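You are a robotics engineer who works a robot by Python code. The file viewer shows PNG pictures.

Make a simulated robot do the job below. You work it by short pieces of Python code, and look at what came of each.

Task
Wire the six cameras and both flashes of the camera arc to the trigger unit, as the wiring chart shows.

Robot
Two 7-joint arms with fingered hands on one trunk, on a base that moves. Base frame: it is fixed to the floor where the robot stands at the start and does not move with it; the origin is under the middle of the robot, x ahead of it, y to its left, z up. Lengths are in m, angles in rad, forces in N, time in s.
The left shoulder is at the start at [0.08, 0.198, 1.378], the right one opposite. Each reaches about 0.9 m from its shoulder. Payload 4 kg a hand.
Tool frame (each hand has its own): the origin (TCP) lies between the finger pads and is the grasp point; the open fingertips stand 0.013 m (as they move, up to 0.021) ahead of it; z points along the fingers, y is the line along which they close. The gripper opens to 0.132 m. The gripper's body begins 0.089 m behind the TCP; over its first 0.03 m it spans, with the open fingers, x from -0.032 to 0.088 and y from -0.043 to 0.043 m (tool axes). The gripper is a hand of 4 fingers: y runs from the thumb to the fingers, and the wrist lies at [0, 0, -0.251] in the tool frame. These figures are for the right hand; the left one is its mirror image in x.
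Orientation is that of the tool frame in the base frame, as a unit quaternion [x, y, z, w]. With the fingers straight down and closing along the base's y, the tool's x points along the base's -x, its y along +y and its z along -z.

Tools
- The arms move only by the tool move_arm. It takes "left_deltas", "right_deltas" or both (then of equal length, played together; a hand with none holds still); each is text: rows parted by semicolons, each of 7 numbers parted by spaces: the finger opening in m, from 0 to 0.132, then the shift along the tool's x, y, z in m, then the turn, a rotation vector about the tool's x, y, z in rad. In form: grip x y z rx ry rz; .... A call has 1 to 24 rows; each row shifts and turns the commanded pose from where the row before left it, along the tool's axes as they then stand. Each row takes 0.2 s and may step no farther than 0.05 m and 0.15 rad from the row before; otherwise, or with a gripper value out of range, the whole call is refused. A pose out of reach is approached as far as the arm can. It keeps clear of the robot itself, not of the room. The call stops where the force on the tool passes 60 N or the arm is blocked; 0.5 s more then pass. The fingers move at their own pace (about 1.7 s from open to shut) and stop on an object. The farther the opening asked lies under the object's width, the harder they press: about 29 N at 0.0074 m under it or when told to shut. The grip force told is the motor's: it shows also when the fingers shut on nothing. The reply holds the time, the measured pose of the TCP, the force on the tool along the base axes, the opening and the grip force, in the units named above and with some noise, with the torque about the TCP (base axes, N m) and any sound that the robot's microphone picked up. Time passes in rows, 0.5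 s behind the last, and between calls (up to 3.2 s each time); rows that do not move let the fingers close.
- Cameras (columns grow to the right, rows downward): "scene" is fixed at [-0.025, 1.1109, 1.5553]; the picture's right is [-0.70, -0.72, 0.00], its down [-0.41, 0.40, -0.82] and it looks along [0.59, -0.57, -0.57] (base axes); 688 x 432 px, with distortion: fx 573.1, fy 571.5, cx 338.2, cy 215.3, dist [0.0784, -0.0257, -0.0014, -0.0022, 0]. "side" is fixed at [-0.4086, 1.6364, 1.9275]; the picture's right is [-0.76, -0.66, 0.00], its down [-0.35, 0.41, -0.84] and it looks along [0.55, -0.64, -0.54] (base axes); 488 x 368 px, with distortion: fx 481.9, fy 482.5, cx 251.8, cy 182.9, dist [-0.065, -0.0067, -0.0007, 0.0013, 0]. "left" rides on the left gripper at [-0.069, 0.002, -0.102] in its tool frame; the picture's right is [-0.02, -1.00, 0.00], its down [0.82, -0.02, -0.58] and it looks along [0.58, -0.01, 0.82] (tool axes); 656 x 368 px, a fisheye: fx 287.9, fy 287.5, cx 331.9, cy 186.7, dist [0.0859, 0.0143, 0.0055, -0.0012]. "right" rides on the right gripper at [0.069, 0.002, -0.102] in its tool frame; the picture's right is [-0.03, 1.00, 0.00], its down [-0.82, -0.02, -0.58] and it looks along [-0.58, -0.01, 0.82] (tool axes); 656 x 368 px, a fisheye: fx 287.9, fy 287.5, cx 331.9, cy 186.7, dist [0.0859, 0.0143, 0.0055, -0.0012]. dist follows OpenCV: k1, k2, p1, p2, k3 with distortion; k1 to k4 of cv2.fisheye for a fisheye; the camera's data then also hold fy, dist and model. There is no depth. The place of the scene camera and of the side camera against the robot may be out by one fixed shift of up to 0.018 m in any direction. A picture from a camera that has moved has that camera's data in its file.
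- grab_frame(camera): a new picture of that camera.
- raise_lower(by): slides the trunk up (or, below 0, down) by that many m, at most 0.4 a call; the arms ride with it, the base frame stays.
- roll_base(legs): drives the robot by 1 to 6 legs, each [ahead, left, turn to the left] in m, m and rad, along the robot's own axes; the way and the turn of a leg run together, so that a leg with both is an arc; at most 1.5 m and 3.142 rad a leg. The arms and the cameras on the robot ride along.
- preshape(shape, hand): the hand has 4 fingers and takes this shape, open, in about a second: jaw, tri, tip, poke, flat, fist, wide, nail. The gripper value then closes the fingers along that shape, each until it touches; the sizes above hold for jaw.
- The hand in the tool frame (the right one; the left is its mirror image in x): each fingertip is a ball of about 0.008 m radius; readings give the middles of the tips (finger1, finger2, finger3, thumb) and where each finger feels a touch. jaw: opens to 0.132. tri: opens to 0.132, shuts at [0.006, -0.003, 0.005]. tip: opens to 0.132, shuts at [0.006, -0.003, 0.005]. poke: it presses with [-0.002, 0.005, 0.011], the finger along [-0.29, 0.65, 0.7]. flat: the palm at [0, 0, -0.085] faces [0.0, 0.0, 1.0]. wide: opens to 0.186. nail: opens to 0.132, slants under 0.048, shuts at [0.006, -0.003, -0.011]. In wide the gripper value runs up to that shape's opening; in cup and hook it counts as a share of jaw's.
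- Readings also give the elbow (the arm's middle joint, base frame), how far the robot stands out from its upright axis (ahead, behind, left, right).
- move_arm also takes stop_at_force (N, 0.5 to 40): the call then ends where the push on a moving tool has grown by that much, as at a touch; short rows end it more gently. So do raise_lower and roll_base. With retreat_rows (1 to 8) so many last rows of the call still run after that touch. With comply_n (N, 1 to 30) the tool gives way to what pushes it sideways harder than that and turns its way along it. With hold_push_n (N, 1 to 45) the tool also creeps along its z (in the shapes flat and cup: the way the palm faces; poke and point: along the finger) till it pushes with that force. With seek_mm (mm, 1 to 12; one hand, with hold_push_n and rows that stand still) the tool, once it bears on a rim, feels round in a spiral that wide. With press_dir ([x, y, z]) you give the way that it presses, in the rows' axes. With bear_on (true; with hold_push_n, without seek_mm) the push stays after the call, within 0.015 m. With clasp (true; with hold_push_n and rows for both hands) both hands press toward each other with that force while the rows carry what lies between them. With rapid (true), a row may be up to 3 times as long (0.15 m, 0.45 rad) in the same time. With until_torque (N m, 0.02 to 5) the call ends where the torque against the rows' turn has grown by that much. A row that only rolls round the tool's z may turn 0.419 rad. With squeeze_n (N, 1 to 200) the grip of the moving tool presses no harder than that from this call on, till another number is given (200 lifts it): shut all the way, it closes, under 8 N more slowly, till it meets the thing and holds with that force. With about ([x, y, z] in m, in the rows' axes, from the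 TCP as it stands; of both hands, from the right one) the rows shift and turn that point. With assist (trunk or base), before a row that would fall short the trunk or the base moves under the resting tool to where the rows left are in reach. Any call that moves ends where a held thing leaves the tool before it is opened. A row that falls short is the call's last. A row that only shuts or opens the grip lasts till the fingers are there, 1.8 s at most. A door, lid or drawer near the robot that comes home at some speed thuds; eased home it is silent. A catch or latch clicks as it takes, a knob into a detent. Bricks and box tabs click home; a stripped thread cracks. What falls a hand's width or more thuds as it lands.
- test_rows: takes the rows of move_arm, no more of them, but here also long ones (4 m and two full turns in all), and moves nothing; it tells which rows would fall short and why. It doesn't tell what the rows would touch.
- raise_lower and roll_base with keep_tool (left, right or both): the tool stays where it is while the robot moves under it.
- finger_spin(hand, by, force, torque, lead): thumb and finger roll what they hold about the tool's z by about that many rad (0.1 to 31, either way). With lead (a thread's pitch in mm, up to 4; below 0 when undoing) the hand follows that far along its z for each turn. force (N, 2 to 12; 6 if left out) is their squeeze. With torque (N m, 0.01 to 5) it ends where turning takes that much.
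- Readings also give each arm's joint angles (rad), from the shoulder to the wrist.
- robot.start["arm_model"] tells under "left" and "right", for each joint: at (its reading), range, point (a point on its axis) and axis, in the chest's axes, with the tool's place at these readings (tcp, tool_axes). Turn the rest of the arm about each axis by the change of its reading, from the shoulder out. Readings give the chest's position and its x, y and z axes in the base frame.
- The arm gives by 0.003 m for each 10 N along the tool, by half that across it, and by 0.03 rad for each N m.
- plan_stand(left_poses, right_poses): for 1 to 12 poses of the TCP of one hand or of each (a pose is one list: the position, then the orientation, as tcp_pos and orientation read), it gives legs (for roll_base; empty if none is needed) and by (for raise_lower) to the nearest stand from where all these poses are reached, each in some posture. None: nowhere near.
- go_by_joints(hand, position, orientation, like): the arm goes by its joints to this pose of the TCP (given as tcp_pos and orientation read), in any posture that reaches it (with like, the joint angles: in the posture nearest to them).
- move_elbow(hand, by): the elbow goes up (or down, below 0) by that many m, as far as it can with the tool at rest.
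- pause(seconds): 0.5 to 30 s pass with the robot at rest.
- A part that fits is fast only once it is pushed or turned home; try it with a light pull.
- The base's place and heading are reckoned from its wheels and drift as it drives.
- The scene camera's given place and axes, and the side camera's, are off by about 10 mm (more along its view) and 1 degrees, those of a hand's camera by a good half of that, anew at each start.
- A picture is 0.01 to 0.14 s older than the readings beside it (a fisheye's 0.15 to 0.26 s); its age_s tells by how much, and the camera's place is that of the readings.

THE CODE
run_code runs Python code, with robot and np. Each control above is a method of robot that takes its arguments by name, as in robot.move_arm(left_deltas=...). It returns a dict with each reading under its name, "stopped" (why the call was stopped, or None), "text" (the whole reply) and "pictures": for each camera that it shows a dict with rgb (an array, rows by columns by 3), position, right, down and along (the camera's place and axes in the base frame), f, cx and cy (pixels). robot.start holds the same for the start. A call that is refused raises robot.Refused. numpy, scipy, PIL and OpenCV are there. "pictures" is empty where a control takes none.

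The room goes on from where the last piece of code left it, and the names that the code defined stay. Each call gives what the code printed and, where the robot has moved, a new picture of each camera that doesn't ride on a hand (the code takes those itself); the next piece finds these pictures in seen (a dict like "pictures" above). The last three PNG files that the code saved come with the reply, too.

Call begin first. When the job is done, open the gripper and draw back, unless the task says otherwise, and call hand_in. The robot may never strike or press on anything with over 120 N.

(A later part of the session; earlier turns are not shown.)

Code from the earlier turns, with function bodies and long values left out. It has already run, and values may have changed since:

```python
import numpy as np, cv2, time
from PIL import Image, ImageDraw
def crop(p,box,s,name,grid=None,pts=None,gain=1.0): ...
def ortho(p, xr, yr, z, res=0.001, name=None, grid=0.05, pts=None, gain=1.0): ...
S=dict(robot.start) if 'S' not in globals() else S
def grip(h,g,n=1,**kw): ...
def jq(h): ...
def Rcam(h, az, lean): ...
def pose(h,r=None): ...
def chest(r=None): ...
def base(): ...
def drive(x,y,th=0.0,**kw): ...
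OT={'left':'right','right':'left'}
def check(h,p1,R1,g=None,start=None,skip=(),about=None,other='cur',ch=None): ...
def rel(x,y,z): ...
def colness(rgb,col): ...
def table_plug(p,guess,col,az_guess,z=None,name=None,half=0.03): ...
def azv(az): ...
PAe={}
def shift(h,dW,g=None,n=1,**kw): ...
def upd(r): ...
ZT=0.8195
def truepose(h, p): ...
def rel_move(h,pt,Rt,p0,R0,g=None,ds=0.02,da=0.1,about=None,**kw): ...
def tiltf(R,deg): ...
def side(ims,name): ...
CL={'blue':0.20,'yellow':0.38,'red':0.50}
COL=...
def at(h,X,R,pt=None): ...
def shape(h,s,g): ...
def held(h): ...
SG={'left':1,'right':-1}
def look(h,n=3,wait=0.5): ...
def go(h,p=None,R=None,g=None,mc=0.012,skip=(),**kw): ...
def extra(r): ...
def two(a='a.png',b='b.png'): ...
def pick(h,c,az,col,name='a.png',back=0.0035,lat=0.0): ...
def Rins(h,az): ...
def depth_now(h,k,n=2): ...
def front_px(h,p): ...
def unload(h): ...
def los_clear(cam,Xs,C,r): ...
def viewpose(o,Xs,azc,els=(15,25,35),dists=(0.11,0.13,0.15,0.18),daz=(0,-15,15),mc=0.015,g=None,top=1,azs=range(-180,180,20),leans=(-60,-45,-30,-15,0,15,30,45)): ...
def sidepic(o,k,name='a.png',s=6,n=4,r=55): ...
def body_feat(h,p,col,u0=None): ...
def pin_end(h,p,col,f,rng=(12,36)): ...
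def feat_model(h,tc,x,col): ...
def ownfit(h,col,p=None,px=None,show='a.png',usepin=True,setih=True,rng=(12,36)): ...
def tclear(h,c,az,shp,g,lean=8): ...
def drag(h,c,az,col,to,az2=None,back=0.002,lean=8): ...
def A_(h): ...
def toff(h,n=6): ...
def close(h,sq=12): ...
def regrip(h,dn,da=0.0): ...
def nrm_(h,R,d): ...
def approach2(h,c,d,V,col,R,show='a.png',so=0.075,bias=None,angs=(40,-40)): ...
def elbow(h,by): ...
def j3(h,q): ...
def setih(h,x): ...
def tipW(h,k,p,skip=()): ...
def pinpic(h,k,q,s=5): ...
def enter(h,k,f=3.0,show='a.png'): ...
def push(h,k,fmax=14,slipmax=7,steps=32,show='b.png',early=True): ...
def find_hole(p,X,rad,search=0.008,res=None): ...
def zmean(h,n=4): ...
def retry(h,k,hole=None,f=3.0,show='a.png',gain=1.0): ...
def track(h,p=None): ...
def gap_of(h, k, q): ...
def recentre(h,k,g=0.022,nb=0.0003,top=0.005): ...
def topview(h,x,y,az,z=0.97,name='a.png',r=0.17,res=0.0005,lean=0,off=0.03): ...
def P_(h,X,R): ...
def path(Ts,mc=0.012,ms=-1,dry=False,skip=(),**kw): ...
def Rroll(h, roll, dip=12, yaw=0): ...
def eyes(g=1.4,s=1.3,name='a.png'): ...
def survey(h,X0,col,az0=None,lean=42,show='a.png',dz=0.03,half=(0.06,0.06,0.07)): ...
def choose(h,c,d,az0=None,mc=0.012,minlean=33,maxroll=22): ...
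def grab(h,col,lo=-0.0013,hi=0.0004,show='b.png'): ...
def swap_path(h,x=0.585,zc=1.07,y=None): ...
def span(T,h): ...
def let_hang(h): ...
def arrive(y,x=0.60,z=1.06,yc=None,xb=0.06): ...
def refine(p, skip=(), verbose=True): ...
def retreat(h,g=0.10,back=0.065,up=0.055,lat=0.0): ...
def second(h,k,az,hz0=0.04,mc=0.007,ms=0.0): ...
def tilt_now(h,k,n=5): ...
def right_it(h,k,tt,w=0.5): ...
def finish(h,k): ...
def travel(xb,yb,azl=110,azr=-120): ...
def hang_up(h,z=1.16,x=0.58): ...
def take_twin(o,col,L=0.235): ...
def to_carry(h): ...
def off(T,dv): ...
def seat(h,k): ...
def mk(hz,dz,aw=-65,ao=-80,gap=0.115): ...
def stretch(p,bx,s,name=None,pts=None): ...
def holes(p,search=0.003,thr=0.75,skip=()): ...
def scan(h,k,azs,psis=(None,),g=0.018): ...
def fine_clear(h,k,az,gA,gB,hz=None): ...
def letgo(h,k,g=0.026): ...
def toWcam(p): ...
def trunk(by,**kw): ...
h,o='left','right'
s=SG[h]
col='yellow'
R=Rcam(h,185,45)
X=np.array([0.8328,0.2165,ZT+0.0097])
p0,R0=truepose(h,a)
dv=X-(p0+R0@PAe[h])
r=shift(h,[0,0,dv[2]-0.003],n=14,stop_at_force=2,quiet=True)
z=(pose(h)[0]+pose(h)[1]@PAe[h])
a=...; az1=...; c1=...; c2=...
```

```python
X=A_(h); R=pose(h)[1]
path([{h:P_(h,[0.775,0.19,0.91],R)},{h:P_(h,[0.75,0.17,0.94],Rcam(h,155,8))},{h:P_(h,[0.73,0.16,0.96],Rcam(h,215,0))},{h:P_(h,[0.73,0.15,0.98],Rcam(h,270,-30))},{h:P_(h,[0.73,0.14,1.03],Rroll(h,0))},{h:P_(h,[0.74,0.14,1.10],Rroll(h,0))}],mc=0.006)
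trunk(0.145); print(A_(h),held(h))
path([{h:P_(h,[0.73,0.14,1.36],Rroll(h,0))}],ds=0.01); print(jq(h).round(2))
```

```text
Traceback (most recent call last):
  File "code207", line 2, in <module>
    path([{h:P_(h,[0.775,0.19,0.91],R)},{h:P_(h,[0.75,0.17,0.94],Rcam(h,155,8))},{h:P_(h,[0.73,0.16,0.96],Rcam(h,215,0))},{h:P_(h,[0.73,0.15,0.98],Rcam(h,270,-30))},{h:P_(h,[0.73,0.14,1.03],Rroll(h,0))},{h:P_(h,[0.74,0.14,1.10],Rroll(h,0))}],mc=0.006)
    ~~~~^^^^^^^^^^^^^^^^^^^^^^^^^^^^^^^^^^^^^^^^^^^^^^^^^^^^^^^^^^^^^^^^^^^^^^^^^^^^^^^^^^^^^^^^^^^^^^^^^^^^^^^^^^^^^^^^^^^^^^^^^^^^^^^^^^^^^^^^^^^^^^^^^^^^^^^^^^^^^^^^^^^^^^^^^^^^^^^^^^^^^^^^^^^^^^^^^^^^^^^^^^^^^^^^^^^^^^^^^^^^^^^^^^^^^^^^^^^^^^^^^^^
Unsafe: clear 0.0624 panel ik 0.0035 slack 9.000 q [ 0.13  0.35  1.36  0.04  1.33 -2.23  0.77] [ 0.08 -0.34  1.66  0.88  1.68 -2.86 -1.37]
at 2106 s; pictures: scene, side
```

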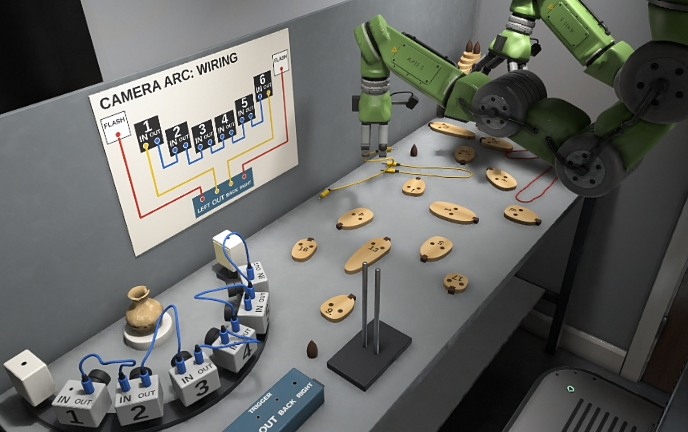

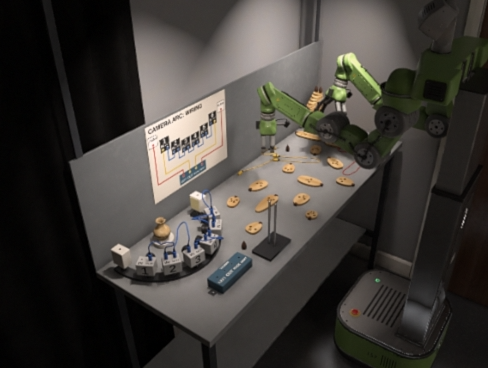

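```python
print(A_(h),jq(h).round(2),held(h))
trunk(0.08,keep_tool='left'); print(A_(h),jq(h).round(2))
Ts=[{h:P_(h,[0.73,0.15,0.98],Rcam(h,270,-30))},{h:P_(h,[0.73,0.14,1.03],Rroll(h,0))},{h:P_(h,[0.73,0.14,1.15],Rroll(h,0))}]
print(path(Ts,dry=True))
```

```text
[0.7318 0.1584 0.9589] [-0.09  0.42  1.2   0.22  0.86 -2.33 -0.  ] True
chest [0.132 0.021 1.346] None
[0.7316 0.1583 0.9587] [-0.09  0.36  1.    0.36  0.74 -2.14 -0.12]
0 [0.0625, 'panel', 0.0027, 9.0] {'left': array([ 0.13,  0.3 ,  1.21,  0.08,  1.2 , -2.02,  0.57])}
1 [0.0774, 'panel', 0.0027, 9.0] {'left': array([ 0.3 ,  0.59,  0.65,  0.03,  2.08, -2.24,  0.44])}
2 [0.0774, 'panel', 0.0027, 9.0] {'left': array([ 0.3 ,  0.44,  1.09,  0.03,  2.24, -2.37,  0.81])}
None
at 2108 s; pictures: scene, side
```

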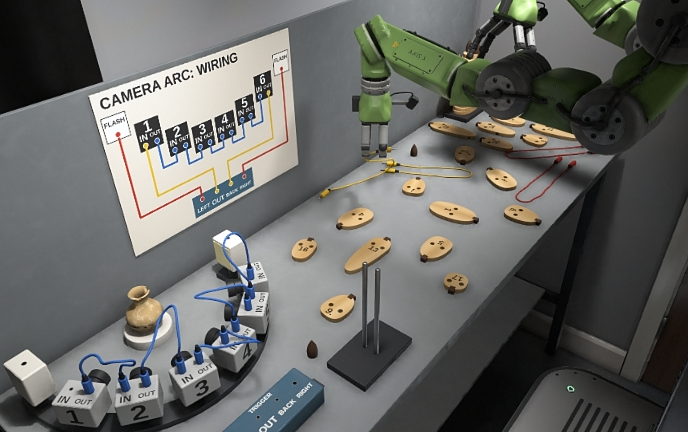

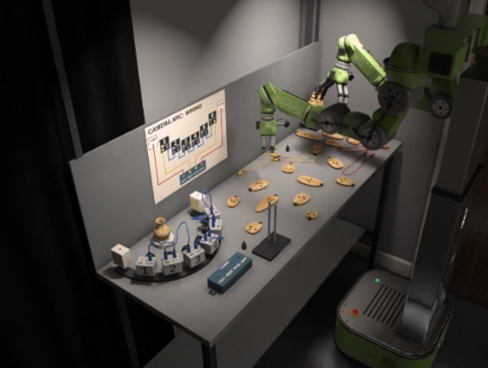

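```python
Ry=Rroll(h,0,yaw=30)
Ts=[{h:P_(h,[0.71,0.15,0.975],Rcam(h,265,-15))},{h:P_(h,[0.71,0.15,0.99],Rcam(h,295,-40))},{h:P_(h,[0.72,0.14,1.03],Ry)},{h:P_(h,[0.74,0.14,1.12],Ry)}]
print(path(Ts,dry=True)); path(Ts)
trunk(S['trunk travel left (down, up)'][1]-0.005)
Ts=[{h:P_(h,[0.75,0.14,1.30],Ry)},{h:P_(h,[0.73,0.13,1.36],Ry)}]; path(Ts,ds=0.01); print(jq(h).round(2),S['trunk travel left (down, up)'])
```

```text
0 [0.0688, 'panel', 0.0027, 9.0] {'left': array([ 0.02,  0.18,  1.32,  0.18,  0.99, -2.11,  0.64])}
1 [0.0965, 'panel', 0.0027, 9.0] {'left': array([ 0.19, -0.24,  1.56,  0.33,  1.23, -1.78,  0.78])}
2 [0.111, 'panel', 0.0027, 9.0] {'left': array([ 0.32, -0.31,  1.38,  0.37,  1.86, -1.61,  0.39])}
3 [0.091, 'panel', 0.0027, 9.0] {'left': array([ 0.3 , -0.28,  1.54,  0.39,  1.84, -1.64,  0.61])}
None
Traceback (most recent call last):
  File "code209", line 3, in <module>
    print(path(Ts,dry=True)); path(Ts)
                              ~~~~^^^^
Unsafe: clear 0.0963 panel ik 0.0035 slack 9.000 q [ 0.2  -0.24  1.51  0.42  1.25 -1.82  0.82] [ 0.07 -0.34  1.66  0.88  1.68 -2.86 -1.37]
at 2111 s; pictures: scene, side
```

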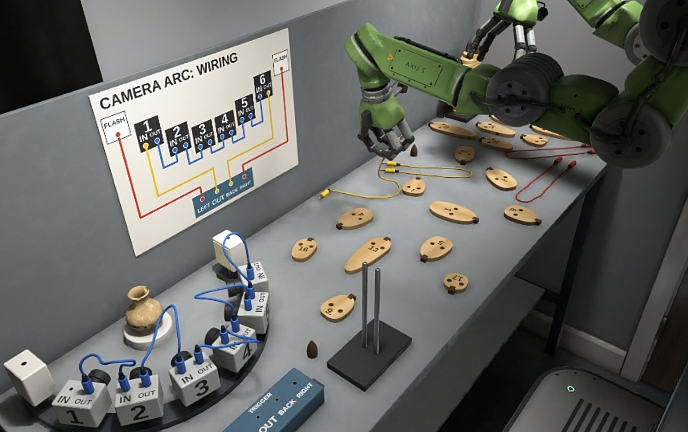

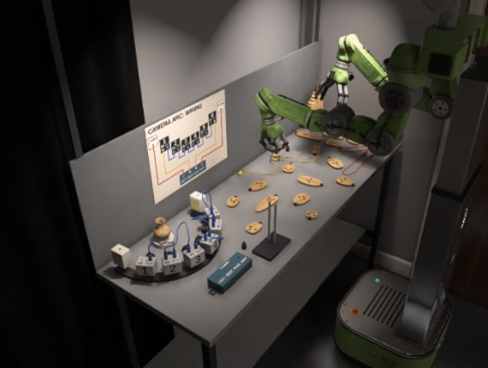

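```python
src=open('lib11.py').read(); src=src[src.index('def check2'):src.index('def at(')]
src=src.replace("T={h:T.get(h,st[h][:2]) for h in H}","mov=set(T); T={h:T.get(h,st[h][:2]) for h in H}").replace("q[h],e=ik(h,*P[h],q[h],ch,margin=0.0); em=max(em,e);","q[h],e=ik(h,*P[h],q[h],ch,margin=0.0) if h in mov else (q[h],0.); em=max(em,e);")
open('lib39.py','w').write(src); exec(src)
path(Ts[1:])
trunk(S['trunk travel left (down, up)'][1]-0.005)
Ts=[{h:P_(h,[0.75,0.14,1.30],Ry)},{h:P_(h,[0.73,0.13,1.36],Ry)}]; path(Ts,ds=0.01); print(jq(h).round(2),S['trunk travel left (down, up)'])
```

```text
path ok ff 11.7 0.1 True False
chest [0.13  0.023 1.424] None
path ok ff 12.1 0.1 True False
[ 0.28 -0.16  1.52  0.79  1.84 -1.81  1.18] [-0.835, 0.005]
at 2124 s; pictures: scene, side
```

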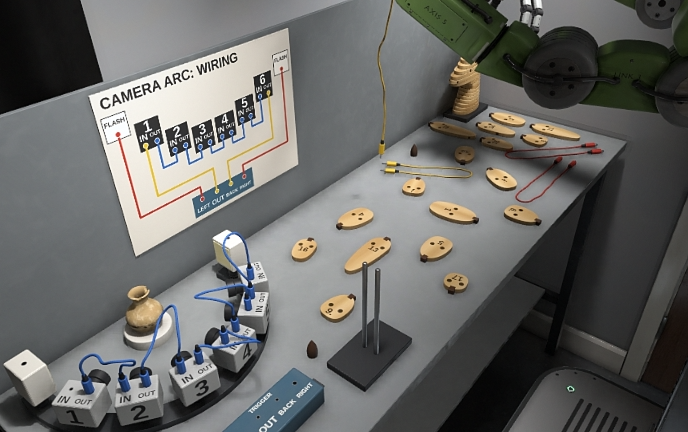

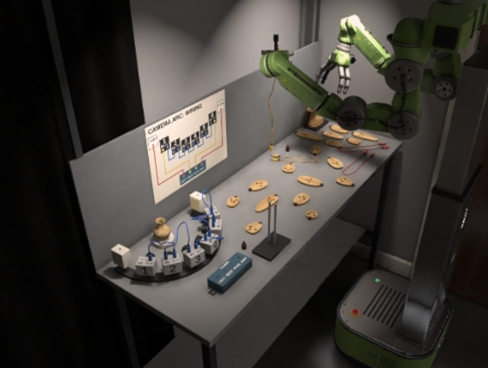

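```python
drive(0.05,0.10); yb=base()[1]
Ts=[{h:P_(h,[0.60,yb+s*0.06,1.36],Rroll(h,0,yaw=10))}]; print(path(Ts,dry=True)); path(Ts,ds=0.008)
shape(o,'nail',0.03); L=0.43
go(o,*P_(o,A_(h)+[0,-s*0.16,-L+0.075],Rcam(o,-s*95,40)),quiet=True); upd(robot.pause(seconds=4))
c,d,V=survey(o,A_(h)+[0,0,-L],col)
```

```text
base [0.0495 0.0985 0.0048] None
0 [0.1898, 'panel', 0.0, 9.0] {'left': array([ 0.21, -0.06,  1.51,  0.66,  2.13, -2.12,  1.24])}
None
path ok ff 12.1 0.2 True False
found [0.609  0.1537 0.9393] thick 0.0036 16
[0.6088 0.1545 0.9409] [ 0.0244 -0.0033 -0.9997] tilt 1 az -8 [0.18, 0.1, 0.25] 3
at 2149 s; pictures: scene, side, a.png
```

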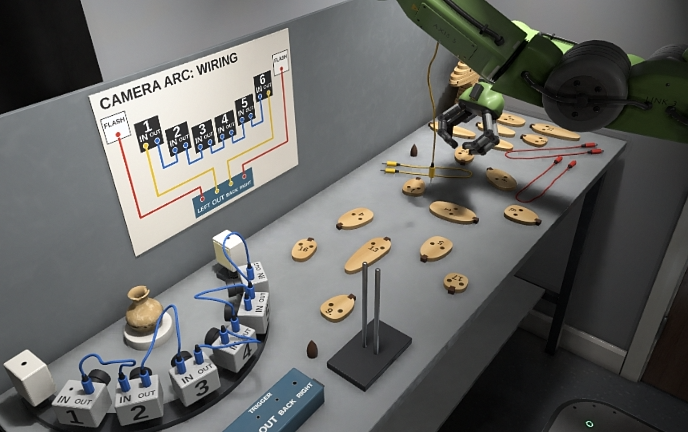

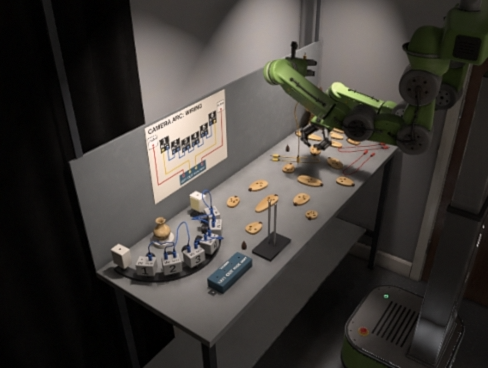

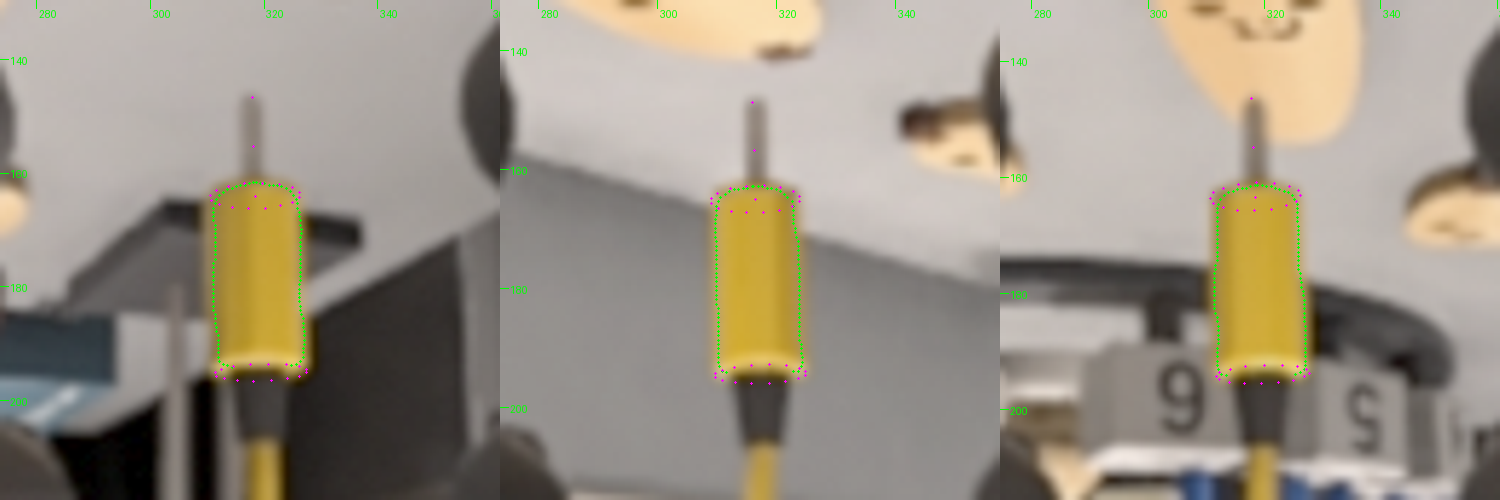

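```python
c,d,n_=approach2(o,c,d,V,col,choose(o,c,d),angs=())
x=grab(o,col); two()
def swap_long(h,L,zh,x=0.60,zl=0.955):
    o=OT[h]; s=SG[h]; y=base()[1]+s*0.04; Ro=lambda l:tiltf(Rcam(o,-s*90,l),6); D=L-0.085; zo=A_(o)[2]; zt=zl+D; zc=(zh+zo)/2
    return [{h:P_(h,[x-0.02,y+s*0.03,zh-0.07],Rroll(h,0)),o:P_(o,[x+0.03,y-s*0.06,zo+0.07],Ro(38))},
            {h:P_(h,[x-0.035,y+s*0.035,zc],Rroll(h,10)),o:P_(o,[x+0.05,y-s*0.085,zc],Ro(45))},
            {h:P_(h,[x-0.045,y+s*0.03,zc-0.07],Rroll(h,45)),o:P_(o,[x+0.06,y-s*0.07,zc+0.05],Ro(48))},
            {h:P_(h,[x-0.045,y+s*0.02,zl+0.06],Rroll(h,90)),o:P_(o,[x+0.06,y-s*0.06,zt-0.03],Ro(50))},
            {h:P_(h,[x-0.03,y+s*0.015,zl+0.025],Rroll(h,135)),o:P_(o,[x+0.05,y-s*0.06,zt-0.01],Ro(50))},
            {h:P_(h,[x-0.01,y+s*0.01,zl],Rroll(h,180,dip=10)),o:P_(o,[x+0.015,y-s*0.06,zt],Ro(50))}]
Ts=swap_long(h,CL[col],1.36); path(Ts,dry=True); print([round(span(T,h),3) for T in Ts],CL[col]-0.045)
```

```text
grasp da 15 psi 33 lean 33 roll -1 clear 0.117
[0.6085 0.1552 0.9408] [ 0.0123 -0.0088 -0.9999] [0.18, 0.09, 0.29, 0.19, 0.15] [[0.3, 0.1, 0.2], [-0.6, 0.6, 0.2], [-0.1, -0.2, -0.5], [1.1, -0.4, 0.0], [-0.2, -0.1, -0.1]]
Traceback (most recent call last):
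  File "code212", line 1, in <module>
    c,d,n_=approach2(o,c,d,V,col,choose(o,c,d),angs=())
           ~~~~~~~~~^^^^^^^^^^^^^^^^^^^^^^^^^^^^^^^^^^^
Unsafe: plug not seen
at 2158 s; pictures: scene, side, a.png
```

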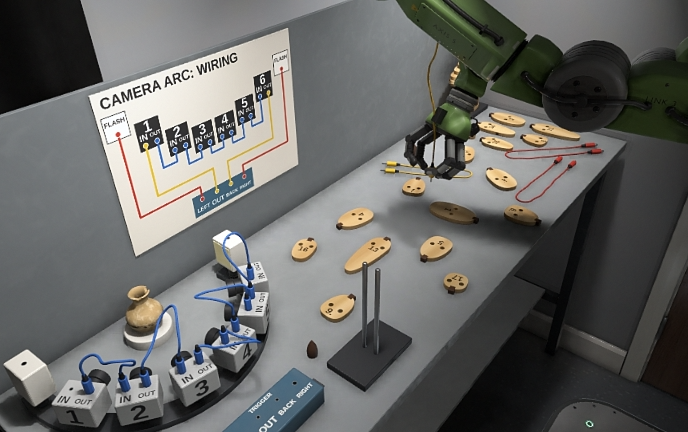

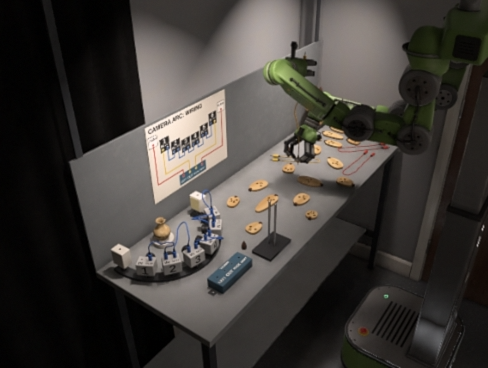

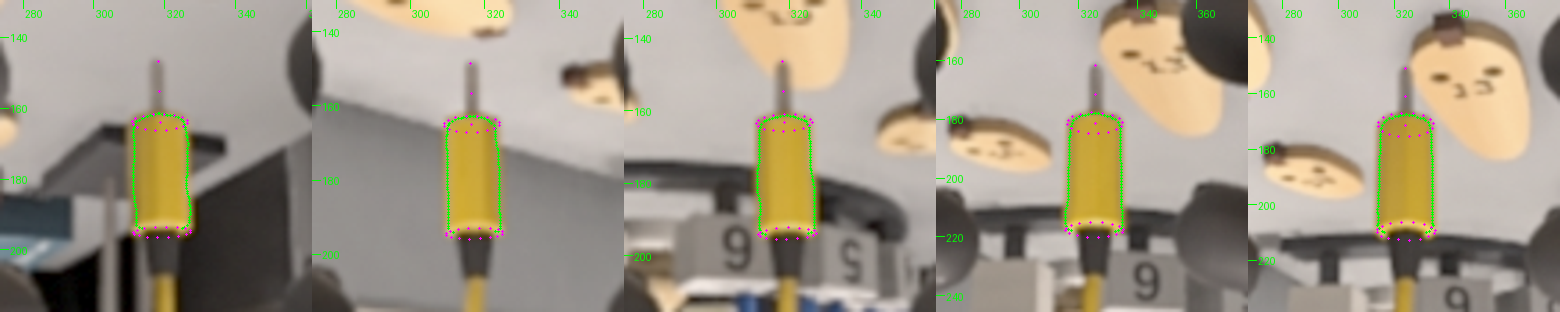

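```python
p=look(o,n=3); crop(p,(220,40,420,260),3,'a.png',grid=20,gain=1.3)
cn=colness(p['rgb'],'yellow'); print(p['rgb'][140,295:335:4]); print(cn[140,295:335:4].round(2)); 
for v in V[:3]: print(np.percentile(colness(v['rgb'],'yellow'),[50,90,99,99.9]).round(2))
pp=V[2]; print(pp['rgb'][145,325],colness(pp['rgb'],'yellow')[145,325], pp['rgb'][175,318],colness(pp['rgb'],'yellow')[175,318])
```

```text
[[176 166 161]
 [177 165 159]
 [ 98  73  32]
 [106  78  25]
 [108  79  26]
 [106  78  24]
 [ 81  59  12]
 [ 82  59  13]
 [ 76  53  10]
 [ 77  57  28]]
[0.03 0.03 0.28 0.38 0.36 0.39 0.44 0.41 0.39 0.21]
[0.03 0.09 0.21 0.54]
[0.03 0.08 0.26 0.58]
[0.03 0.09 0.23 0.61]
[237 188 129] 0.16073132 [183 137  30] 0.55976474
at 2158 s; pictures: scene, side, a.png
```

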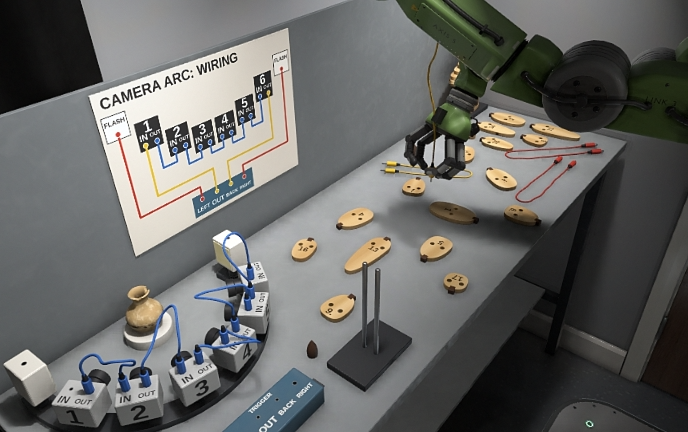

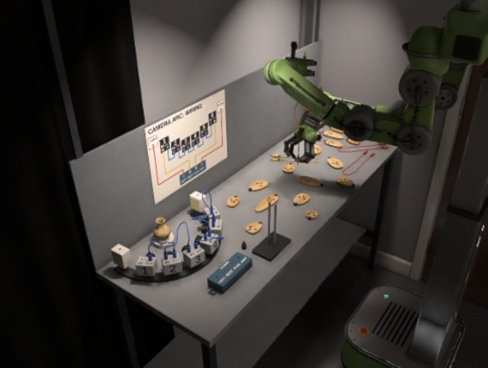

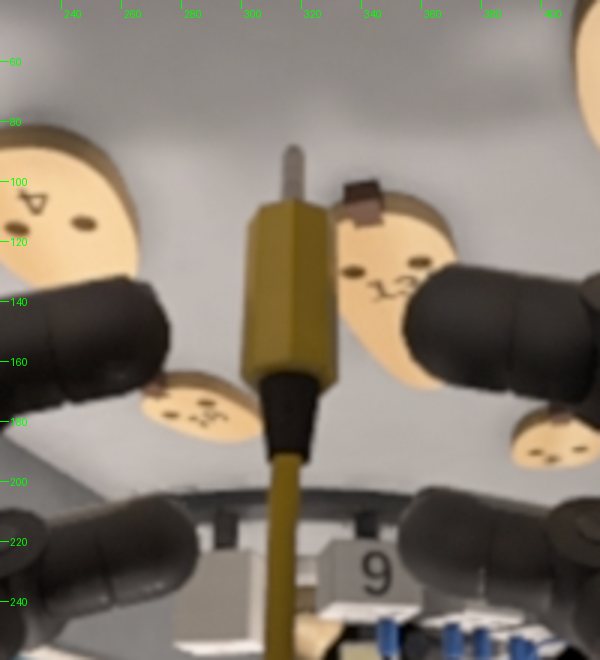

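```python
import inspect, os
files=['lib.py']+['lib%d.py'%i for i in range(2,40)]
print({f:os.path.getsize(f) for f in files})
import types
fs={k:v for k,v in globals().items() if isinstance(v,types.FunctionType)}
from collections import defaultdict
byf=defaultdict(list)
for k,v in fs.items(): byf[v.__code__.co_filename].append(k)
for k,v in byf.items(): print(k,v)
```

```text
{'lib.py': 4424, 'lib2.py': 2973, 'lib3.py': 2623, 'lib4.py': 2629, 'lib5.py': 4369, 'lib6.py': 1413, 'lib7.py': 138, 'lib8.py': 1280, 'lib9.py': 2353, 'lib10.py': 5941, 'lib11.py': 2686, 'lib12.py': 1709, 'lib13.py': 4291, 'lib14.py': 922, 'lib15.py': 3389, 'lib16.py': 3055, 'lib17.py': 1435, 'lib18.py': 3200, 'lib19.py': 839, 'lib20.py': 2802, 'lib21.py': 3703, 'lib22.py': 1419, 'lib23.py': 3115, 'lib24.py': 1583, 'lib25.py': 4301, 'lib26.py': 1125, 'lib27.py': 864, 'lib28.py': 1205, 'lib29.py': 428, 'lib30.py': 2652, 'lib31.py': 1395, 'lib32.py': 826, 'lib33.py': 1787, 'lib34.py': 1077, 'lib35.py': 2357, 'lib36.py': 1504, 'lib37.py': 1353, 'lib38.py': 283, 'lib39.py': 963}
<string> ['Kmat', 'camR', 'ray_c', 'ray', 'proj_c', 'proj', 'onz', 'tri', 'crop', 'ortho', 'pose', 'rv', 'Rv', 'quat', 'fmt', 'rows_between', 'status', 'extra', 'play', 'goto', 'grip', 'shot', 'test', 'chest', '_rot', 'fk', 'ik', 'ik_all', 'jq', 'Rtool', 'Rcam', 'Rz', 'toW', 'toO', 'force', 'base', 'cal', 'wrap', 'byj', 'drive', 'at', 'hand_sph', 'world_sph', 'sd_box', 'sd_cyl', 'obst', 'clearance', 'cur_sph', 'check', 'go', 'build_ob', 'patch', 'find_hole', 'RAD', 'nudge', 'rel', 'park', 'colness', 'table_plug', 'PA', 'PB', 'azv', 'tipsW', 'circ', 'dots', '_upd', 'side', 'chroma', 'contour', 'sil', 'cyl_pts', 'fit_plug', '_jac', 'exit_pt', 'slack', 'interp', 'check2', 'dual', 'shape', 'PG', 'Rgrasp', 'held', 'find_plug', 'look',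 'survey', 'choose', 'approach', 'close', 'release', '_clear0', 'inview', 'occl', 'centre', 'two', 'turn_to', 'hover', 'slide', 'pick', 'psi_of', 'held_fit', 'pusher_pose', 'add_plug', 'holes', 'localize', 'refine', 'carry', 'tip_t', 'Rins', 'over', 'az_table', 'tipfit', 'aim', 'wait_pose', 'down', 'depth_now', 'front_px', 'quietly', 'enter', 'push', 'unload', 'los_clear', 'viewpose', 'body_feat', 'pin_end', 'feat_model', 'ownfit', 'drag', 'toff', 'regrip', 'nrm_', 'approach2', 'tipW', 'pinpic', 'fh_old', 'zmean', 'retry', 'gap_of', 'recentre', 'P_', 'path', 'Rroll', 'eyes', 'grab']
code21 ['upd', 'shift', 'hs']
code11 ['simulate']
code12 ['sheet']
code14 ['detect', 'ba']
code15 ['ba2']
code17 ['h2']
code110 ['A_']
code20 ['cam_in_tool', 'toolcam']
code22 ['lookat']
code23 ['check_j']
code25 ['goq']
code24 ['rows_path']
code26 ['snapside']
code28 ['truepose', 'PN', 'rel_move']
code32 ['tiltf']
code49 ['inhand']
code51 ['touchavg']
code56 ['swap']
code74 ['sweep', 'sideview']
code161 ['retreat']
code199 ['letgo']
code100 ['sidepic']
code149 ['topview']
code106 ['tclear']
code130 ['elbow']
code131 ['j3']
code134 ['setih']
code144 ['track']
code181 ['seat']
code153 ['swap_path', 'span']
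code155 ['let_hang']
code157 ['arrive']
code162 ['second']
code164 ['tilt_now']
code165 ['right_it']
code166 ['finish']
code172 ['travel']
code174 ['hang_up', 'take_twin']
code178 ['to_carry']
code179 ['off']
code191 ['mk']
code192 ['stretch']
code196 ['scan']
code197 ['fine_clear']
code203 ['toWcam']
code204 ['trunk']
at 2158 s; pictures: none, as the robot has not moved
```

```python
import ast
SRC={}
for f in files:
    t=open(f).read()
    try: tr=ast.parse(t)
    except Exception as e: print(f,e); continue
    for n in tr.body:
        if isinstance(n,ast.FunctionDef): SRC[n.name]=(f,ast.get_source_segment(t,n))
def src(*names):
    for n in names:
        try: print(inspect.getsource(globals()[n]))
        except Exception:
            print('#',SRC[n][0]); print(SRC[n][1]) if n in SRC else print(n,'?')
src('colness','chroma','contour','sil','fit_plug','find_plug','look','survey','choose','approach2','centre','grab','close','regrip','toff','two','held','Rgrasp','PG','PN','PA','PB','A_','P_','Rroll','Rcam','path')
```

```text
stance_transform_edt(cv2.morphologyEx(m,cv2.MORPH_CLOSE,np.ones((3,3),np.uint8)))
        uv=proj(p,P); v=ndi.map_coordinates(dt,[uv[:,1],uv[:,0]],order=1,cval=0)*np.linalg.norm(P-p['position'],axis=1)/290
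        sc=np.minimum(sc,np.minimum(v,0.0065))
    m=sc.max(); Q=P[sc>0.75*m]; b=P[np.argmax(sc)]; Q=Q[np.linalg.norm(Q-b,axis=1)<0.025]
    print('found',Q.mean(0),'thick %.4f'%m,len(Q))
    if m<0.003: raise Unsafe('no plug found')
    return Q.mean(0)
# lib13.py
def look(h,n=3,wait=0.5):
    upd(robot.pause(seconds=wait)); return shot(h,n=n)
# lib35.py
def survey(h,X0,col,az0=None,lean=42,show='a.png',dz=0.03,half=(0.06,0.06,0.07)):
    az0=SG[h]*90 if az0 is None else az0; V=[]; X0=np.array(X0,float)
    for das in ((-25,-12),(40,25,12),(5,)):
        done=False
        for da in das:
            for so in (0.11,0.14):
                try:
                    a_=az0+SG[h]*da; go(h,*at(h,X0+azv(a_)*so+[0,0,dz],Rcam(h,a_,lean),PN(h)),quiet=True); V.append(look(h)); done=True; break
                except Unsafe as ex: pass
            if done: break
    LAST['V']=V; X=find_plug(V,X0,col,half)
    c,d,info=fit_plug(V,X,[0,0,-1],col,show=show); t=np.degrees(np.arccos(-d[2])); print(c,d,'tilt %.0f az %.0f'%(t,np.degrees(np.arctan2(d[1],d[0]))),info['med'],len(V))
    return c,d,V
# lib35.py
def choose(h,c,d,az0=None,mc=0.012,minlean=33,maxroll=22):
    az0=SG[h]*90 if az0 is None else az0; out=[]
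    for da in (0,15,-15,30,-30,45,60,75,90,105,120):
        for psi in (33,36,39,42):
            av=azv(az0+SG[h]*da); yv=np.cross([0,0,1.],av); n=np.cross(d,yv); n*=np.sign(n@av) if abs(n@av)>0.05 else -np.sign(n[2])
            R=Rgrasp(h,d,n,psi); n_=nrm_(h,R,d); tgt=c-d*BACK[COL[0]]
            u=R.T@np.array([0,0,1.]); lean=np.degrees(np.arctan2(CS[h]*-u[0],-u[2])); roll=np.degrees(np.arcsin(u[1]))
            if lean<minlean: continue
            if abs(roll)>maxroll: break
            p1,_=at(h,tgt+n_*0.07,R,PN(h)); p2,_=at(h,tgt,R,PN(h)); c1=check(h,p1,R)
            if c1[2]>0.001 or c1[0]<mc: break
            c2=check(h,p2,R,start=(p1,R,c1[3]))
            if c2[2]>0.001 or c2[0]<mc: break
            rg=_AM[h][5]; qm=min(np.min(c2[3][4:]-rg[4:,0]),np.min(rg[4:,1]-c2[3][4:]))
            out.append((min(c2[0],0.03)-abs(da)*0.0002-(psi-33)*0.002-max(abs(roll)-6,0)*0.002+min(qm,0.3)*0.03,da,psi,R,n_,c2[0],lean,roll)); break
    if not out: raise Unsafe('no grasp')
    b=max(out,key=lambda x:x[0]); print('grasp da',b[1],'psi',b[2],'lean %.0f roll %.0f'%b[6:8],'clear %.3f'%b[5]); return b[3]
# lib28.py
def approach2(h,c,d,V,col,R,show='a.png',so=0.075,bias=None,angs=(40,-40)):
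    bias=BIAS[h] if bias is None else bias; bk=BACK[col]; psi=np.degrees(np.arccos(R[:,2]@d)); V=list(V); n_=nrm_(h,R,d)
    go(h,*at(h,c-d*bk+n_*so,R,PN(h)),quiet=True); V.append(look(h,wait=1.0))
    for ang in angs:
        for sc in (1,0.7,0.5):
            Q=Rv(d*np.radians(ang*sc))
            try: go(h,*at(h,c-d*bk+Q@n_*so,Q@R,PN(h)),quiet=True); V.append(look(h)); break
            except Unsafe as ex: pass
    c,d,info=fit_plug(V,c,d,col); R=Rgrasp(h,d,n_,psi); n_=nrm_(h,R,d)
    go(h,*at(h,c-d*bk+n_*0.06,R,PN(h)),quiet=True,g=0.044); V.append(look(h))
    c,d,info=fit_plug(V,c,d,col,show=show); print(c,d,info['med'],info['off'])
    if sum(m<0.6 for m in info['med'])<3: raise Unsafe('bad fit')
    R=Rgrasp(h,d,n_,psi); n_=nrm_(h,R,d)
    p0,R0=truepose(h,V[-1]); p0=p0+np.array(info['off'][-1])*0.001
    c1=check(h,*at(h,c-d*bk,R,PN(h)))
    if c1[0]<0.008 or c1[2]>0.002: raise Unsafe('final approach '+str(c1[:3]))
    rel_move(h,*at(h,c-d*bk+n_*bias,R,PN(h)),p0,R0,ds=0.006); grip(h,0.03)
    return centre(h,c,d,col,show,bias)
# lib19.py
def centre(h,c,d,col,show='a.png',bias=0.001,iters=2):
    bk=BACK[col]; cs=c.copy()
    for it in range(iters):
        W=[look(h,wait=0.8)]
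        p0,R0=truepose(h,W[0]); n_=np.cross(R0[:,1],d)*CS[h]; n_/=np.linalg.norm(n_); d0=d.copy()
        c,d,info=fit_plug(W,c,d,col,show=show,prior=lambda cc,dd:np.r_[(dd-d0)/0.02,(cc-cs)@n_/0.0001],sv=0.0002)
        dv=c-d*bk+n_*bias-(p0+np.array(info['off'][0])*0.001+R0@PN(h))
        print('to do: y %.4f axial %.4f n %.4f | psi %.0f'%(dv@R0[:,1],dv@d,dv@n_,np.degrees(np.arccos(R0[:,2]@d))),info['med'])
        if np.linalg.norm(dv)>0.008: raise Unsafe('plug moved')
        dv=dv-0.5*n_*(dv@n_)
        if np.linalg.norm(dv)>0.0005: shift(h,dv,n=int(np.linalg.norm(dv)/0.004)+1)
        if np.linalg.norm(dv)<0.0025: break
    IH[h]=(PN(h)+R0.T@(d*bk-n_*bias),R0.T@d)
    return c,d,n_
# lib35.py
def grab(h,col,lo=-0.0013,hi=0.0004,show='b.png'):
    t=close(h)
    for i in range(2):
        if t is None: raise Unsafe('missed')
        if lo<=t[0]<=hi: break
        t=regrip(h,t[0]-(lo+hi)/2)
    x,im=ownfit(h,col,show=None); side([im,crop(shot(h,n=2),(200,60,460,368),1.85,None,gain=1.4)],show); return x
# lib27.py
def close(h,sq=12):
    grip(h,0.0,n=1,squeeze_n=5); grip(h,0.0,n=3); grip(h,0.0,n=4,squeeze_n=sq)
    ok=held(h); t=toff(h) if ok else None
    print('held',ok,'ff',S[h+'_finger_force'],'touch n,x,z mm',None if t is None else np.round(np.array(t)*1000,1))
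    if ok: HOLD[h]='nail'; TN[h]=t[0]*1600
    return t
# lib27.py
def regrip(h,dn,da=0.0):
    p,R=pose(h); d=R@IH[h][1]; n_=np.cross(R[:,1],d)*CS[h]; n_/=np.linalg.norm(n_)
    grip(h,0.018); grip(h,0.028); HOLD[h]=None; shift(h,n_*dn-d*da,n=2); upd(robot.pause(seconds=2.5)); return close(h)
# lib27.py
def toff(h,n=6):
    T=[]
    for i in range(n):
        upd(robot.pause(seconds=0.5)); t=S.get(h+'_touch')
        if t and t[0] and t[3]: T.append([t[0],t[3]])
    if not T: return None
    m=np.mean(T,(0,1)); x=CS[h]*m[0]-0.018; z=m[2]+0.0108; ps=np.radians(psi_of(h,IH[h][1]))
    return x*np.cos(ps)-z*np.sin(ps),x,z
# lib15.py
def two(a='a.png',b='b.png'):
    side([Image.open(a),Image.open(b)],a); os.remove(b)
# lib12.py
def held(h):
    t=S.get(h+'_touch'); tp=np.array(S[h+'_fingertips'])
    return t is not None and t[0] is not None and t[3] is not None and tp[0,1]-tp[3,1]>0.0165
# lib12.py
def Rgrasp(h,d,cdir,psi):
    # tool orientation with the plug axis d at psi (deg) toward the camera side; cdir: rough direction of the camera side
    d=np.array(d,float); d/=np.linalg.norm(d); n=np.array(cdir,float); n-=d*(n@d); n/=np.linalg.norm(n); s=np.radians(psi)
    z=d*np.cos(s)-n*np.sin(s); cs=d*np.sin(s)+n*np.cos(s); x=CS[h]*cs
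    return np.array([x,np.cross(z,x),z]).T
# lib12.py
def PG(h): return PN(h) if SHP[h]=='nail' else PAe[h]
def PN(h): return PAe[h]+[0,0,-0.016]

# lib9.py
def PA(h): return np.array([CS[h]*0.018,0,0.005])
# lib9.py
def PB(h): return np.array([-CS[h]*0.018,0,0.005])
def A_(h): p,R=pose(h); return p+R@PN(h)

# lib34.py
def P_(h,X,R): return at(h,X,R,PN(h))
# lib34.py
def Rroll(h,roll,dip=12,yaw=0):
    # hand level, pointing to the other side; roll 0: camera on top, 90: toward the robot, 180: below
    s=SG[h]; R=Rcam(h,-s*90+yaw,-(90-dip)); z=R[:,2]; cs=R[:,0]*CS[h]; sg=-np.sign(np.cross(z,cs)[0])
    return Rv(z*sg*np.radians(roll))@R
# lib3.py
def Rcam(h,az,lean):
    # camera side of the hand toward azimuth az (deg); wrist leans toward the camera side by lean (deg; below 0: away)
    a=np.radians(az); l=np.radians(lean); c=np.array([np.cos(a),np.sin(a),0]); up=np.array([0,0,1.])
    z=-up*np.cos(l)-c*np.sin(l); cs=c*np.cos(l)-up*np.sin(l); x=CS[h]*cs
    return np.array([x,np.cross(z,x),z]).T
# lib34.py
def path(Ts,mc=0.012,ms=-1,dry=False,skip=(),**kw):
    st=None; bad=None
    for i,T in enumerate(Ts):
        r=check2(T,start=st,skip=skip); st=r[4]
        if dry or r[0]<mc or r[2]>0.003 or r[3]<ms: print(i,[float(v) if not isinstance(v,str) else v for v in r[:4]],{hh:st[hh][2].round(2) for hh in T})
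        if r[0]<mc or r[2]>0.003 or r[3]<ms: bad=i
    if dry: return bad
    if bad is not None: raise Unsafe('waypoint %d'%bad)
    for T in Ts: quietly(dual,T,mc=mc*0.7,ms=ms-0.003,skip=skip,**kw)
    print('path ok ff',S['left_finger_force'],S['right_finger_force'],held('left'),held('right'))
at 2158 s; pictures: none, as the robot has not moved
```

```python
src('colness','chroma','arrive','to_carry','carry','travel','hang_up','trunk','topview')
print(SRC['contour'][1][:700]); print(SRC['pin_end'][1][:1000])
a,b=eyes()
```

```text
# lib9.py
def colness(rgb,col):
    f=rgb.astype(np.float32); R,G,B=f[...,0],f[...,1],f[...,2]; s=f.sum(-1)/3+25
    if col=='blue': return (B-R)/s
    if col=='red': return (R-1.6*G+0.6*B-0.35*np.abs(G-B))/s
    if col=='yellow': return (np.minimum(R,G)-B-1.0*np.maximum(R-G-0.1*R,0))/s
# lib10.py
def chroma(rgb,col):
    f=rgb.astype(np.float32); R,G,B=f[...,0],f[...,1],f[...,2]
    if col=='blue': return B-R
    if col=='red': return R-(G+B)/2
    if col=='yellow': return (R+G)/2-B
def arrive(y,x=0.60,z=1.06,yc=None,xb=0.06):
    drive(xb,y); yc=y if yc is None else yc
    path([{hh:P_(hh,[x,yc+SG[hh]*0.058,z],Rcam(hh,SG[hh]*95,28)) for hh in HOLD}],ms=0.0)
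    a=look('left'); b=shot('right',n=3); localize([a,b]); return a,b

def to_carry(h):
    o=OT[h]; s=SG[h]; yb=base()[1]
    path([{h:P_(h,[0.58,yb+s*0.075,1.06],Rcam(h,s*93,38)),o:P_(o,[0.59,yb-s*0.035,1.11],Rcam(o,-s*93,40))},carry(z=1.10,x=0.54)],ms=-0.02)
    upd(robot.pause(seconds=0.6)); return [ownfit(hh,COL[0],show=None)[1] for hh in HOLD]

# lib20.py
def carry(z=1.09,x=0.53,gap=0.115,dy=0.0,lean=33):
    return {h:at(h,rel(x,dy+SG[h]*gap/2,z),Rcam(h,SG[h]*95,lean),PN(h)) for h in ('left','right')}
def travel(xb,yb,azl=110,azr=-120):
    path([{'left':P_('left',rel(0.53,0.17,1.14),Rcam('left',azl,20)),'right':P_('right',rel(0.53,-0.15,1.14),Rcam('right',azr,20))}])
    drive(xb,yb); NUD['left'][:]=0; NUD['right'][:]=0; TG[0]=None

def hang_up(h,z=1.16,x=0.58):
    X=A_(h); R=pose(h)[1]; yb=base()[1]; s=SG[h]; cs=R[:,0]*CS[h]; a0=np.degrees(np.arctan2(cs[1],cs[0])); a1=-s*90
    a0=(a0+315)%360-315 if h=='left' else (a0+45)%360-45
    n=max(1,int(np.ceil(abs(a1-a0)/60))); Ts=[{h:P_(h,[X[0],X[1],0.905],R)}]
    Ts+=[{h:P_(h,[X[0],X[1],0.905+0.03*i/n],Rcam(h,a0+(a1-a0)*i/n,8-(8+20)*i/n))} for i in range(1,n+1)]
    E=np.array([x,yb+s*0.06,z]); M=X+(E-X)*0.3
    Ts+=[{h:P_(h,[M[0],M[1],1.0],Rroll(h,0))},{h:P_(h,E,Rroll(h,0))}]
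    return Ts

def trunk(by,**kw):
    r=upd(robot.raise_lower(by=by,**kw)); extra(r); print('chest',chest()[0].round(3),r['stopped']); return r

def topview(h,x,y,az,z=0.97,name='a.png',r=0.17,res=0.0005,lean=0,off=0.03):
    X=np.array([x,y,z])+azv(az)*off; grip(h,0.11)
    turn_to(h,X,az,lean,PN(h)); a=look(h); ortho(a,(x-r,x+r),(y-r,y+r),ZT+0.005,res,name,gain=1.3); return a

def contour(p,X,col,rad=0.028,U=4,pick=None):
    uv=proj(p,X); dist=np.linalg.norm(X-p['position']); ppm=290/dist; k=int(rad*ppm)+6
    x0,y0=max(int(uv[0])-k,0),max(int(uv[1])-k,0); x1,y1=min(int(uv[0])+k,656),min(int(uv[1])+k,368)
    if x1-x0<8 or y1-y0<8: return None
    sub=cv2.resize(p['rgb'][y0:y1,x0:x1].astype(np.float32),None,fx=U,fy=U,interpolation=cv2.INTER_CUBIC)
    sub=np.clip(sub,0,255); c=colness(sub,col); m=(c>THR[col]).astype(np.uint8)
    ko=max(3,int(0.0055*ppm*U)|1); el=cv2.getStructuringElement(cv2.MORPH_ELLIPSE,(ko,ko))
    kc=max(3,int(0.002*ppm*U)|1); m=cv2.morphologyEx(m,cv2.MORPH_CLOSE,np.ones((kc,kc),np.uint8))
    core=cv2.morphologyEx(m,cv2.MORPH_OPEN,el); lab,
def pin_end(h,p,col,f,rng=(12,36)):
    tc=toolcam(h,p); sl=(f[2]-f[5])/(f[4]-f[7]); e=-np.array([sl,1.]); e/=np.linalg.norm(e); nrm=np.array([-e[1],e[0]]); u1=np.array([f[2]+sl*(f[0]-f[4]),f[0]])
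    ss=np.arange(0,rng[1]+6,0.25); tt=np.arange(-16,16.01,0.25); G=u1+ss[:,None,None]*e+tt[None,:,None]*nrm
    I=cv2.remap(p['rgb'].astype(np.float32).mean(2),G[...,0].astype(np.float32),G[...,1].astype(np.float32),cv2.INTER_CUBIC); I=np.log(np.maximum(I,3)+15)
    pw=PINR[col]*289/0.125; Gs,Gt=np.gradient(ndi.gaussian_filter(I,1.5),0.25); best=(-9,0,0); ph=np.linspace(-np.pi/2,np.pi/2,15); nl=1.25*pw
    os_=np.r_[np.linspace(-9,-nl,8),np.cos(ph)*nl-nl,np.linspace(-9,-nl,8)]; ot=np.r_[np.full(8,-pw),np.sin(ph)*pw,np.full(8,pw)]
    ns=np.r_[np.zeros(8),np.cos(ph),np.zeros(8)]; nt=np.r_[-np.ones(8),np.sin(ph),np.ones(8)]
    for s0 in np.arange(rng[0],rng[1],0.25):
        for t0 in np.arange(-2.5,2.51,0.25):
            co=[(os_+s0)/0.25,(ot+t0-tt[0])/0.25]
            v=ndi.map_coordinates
at 2159 s; pictures: scene, side, a.png
```

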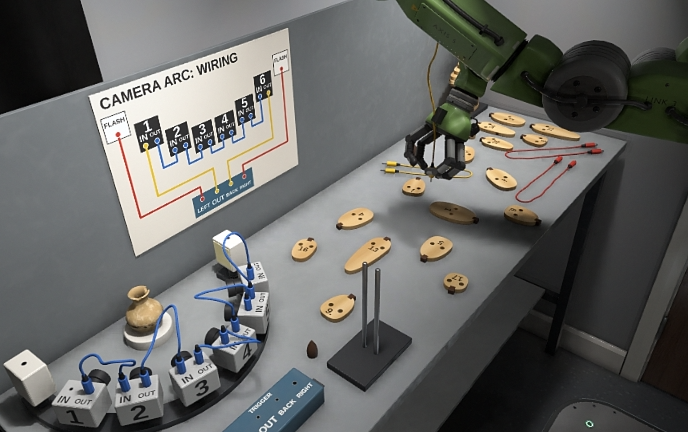

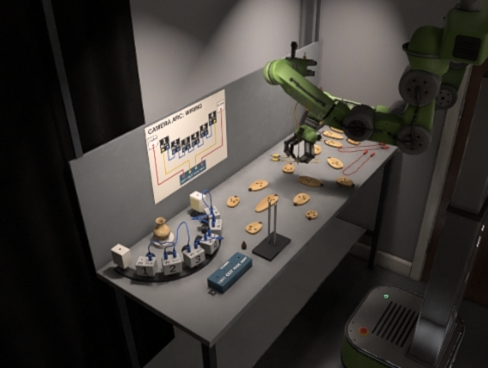

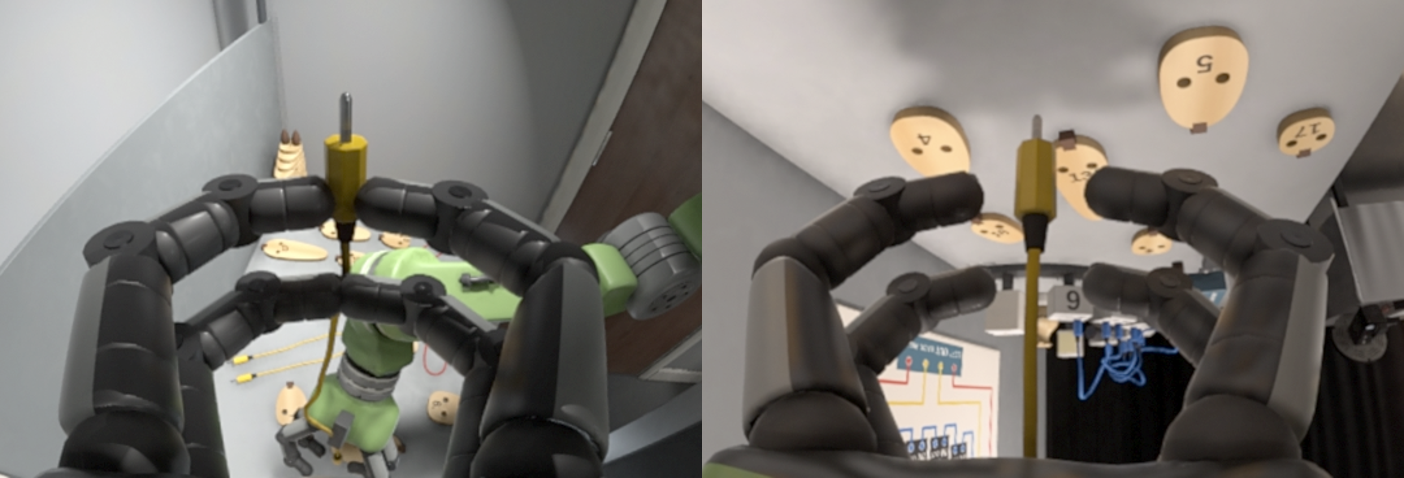

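```python
def samp(p,u,v): return p['rgb'][v-1:v+2,u-1:u+2].reshape(-1,3).mean(0).round()
for nm,(u,v) in dict(plugL=(307,135),plugC=(317,135),plugR=(327,135),lead=(315,280),wood=(350,130),wood2=(230,105),woodedge=(445,28),table=(380,70),finger=(250,155)).items(): print('R',nm,samp(b,u,v))
for nm,(u,v) in dict(plugL=(314,120),plugC=(325,120),plugR=(337,120),wood=(285,190),wood2=(283,130),green=(365,235),plugT=(250,290)).items(): print('L',nm,samp(a,u,v))
def ysat(rgb):
    f=rgb.astype(np.float32); R,G,B=f[...,0],f[...,1],f[...,2]
    return (np.minimum(R,G)-B-1.5*np.maximum(G-R,0)-1.0*np.maximum(R-1.45*G,0))/(G+18)
side([Image.fromarray(np.clip(ysat(q['rgb'])*300,0,255).astype(np.uint8)).convert('RGB') for q in (a,b)],'a.png')
for q in (a,b):
    y=ysat(q['rgb']); print(y[120:140:4,300:360:3].round(2))
```

```text
R plugL [108.  79.  25.]
R plugC [94. 68. 15.]
R plugR [81. 58. 14.]
R lead [59. 42.  9.]
R wood [232. 181. 122.]
R wood2 [168. 133.  91.]
R woodedge [152. 118.  80.]
R table [130. 124. 119.]
R finger [16. 12. 11.]
L plugL [50. 40. 11.]
L plugC [61. 48.  7.]
L plugR [87. 69. 12.]
L wood [254. 234. 162.]
L wood2 [230. 199. 139.]
L green [6. 7. 6.]
L plugT [252. 232.  86.]
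[[0.03 0.03 0.03 0.1  0.37 0.51 0.52 0.56 0.66 0.59 0.59 0.59 0.68 0.65 0.17 0.02 0.01 0.01 0.01 0.01]
 [0.01 0.03 0.01 0.08 0.34 0.52 0.53 0.55 0.63 0.62 0.62 0.65 0.68 0.64 0.16 0.02 0.01 0.03 0.02 0.02]
 [0.02 0.01 0.01 0.06 0.34 0.51 0.52 0.59 0.63 0.63 0.63 0.65 0.69 0.64 0.14 0.02 0.01 0.02 0.01 0.03]
 [0.01 0.01 0.02 0.05 0.36 0.52 0.52 0.55 0.65 0.65 0.65 0.64 0.68 0.65 0.13 0.02 0.02 0.03 0.03 0.03]
 [0.02 0.02 0.04 0.05 0.37 0.49 0.52 0.54 0.66 0.62 0.63 0.62 0.65 0.61 0.12 0.02 0.03 0.02 0.02 0.03]]
[[0.05 0.35 0.55 0.54 0.54 0.56 0.66 0.62 0.6  0.59 0.38 0.29 0.32 0.33 0.33 0.31 0.3  0.28 0.28 0.27]
 [0.06 0.38 0.57 0.54 0.56 0.57 0.68 0.59 0.6  0.62 0.41 0.3  0.32 0.33 0.32 0.31 0.3  0.29 0.28 0.26]
 [0.07 0.41 0.56 0.56 0.56 0.57 0.65 0.59 0.6  0.62 0.43 0.29 0.33 0.31 0.31 0.31 0.31 0.29 0.28 0.39]
 [0.08 0.44 0.57 0.55 0.54 0.56 0.65 0.61 0.6  0.61 0.43 0.29 0.37 0.38 0.3  0.29 0.3  0.28 0.32 0.3 ]
 [0.07 0.44 0.56 0.54 0.53 0.57 0.64 0.59 0.6  0.58 0.41 0.29 0.32 0.32 0.31 0.29 0.28 0.28 0.27 0.21]]
at 2159 s; pictures: a.png
```

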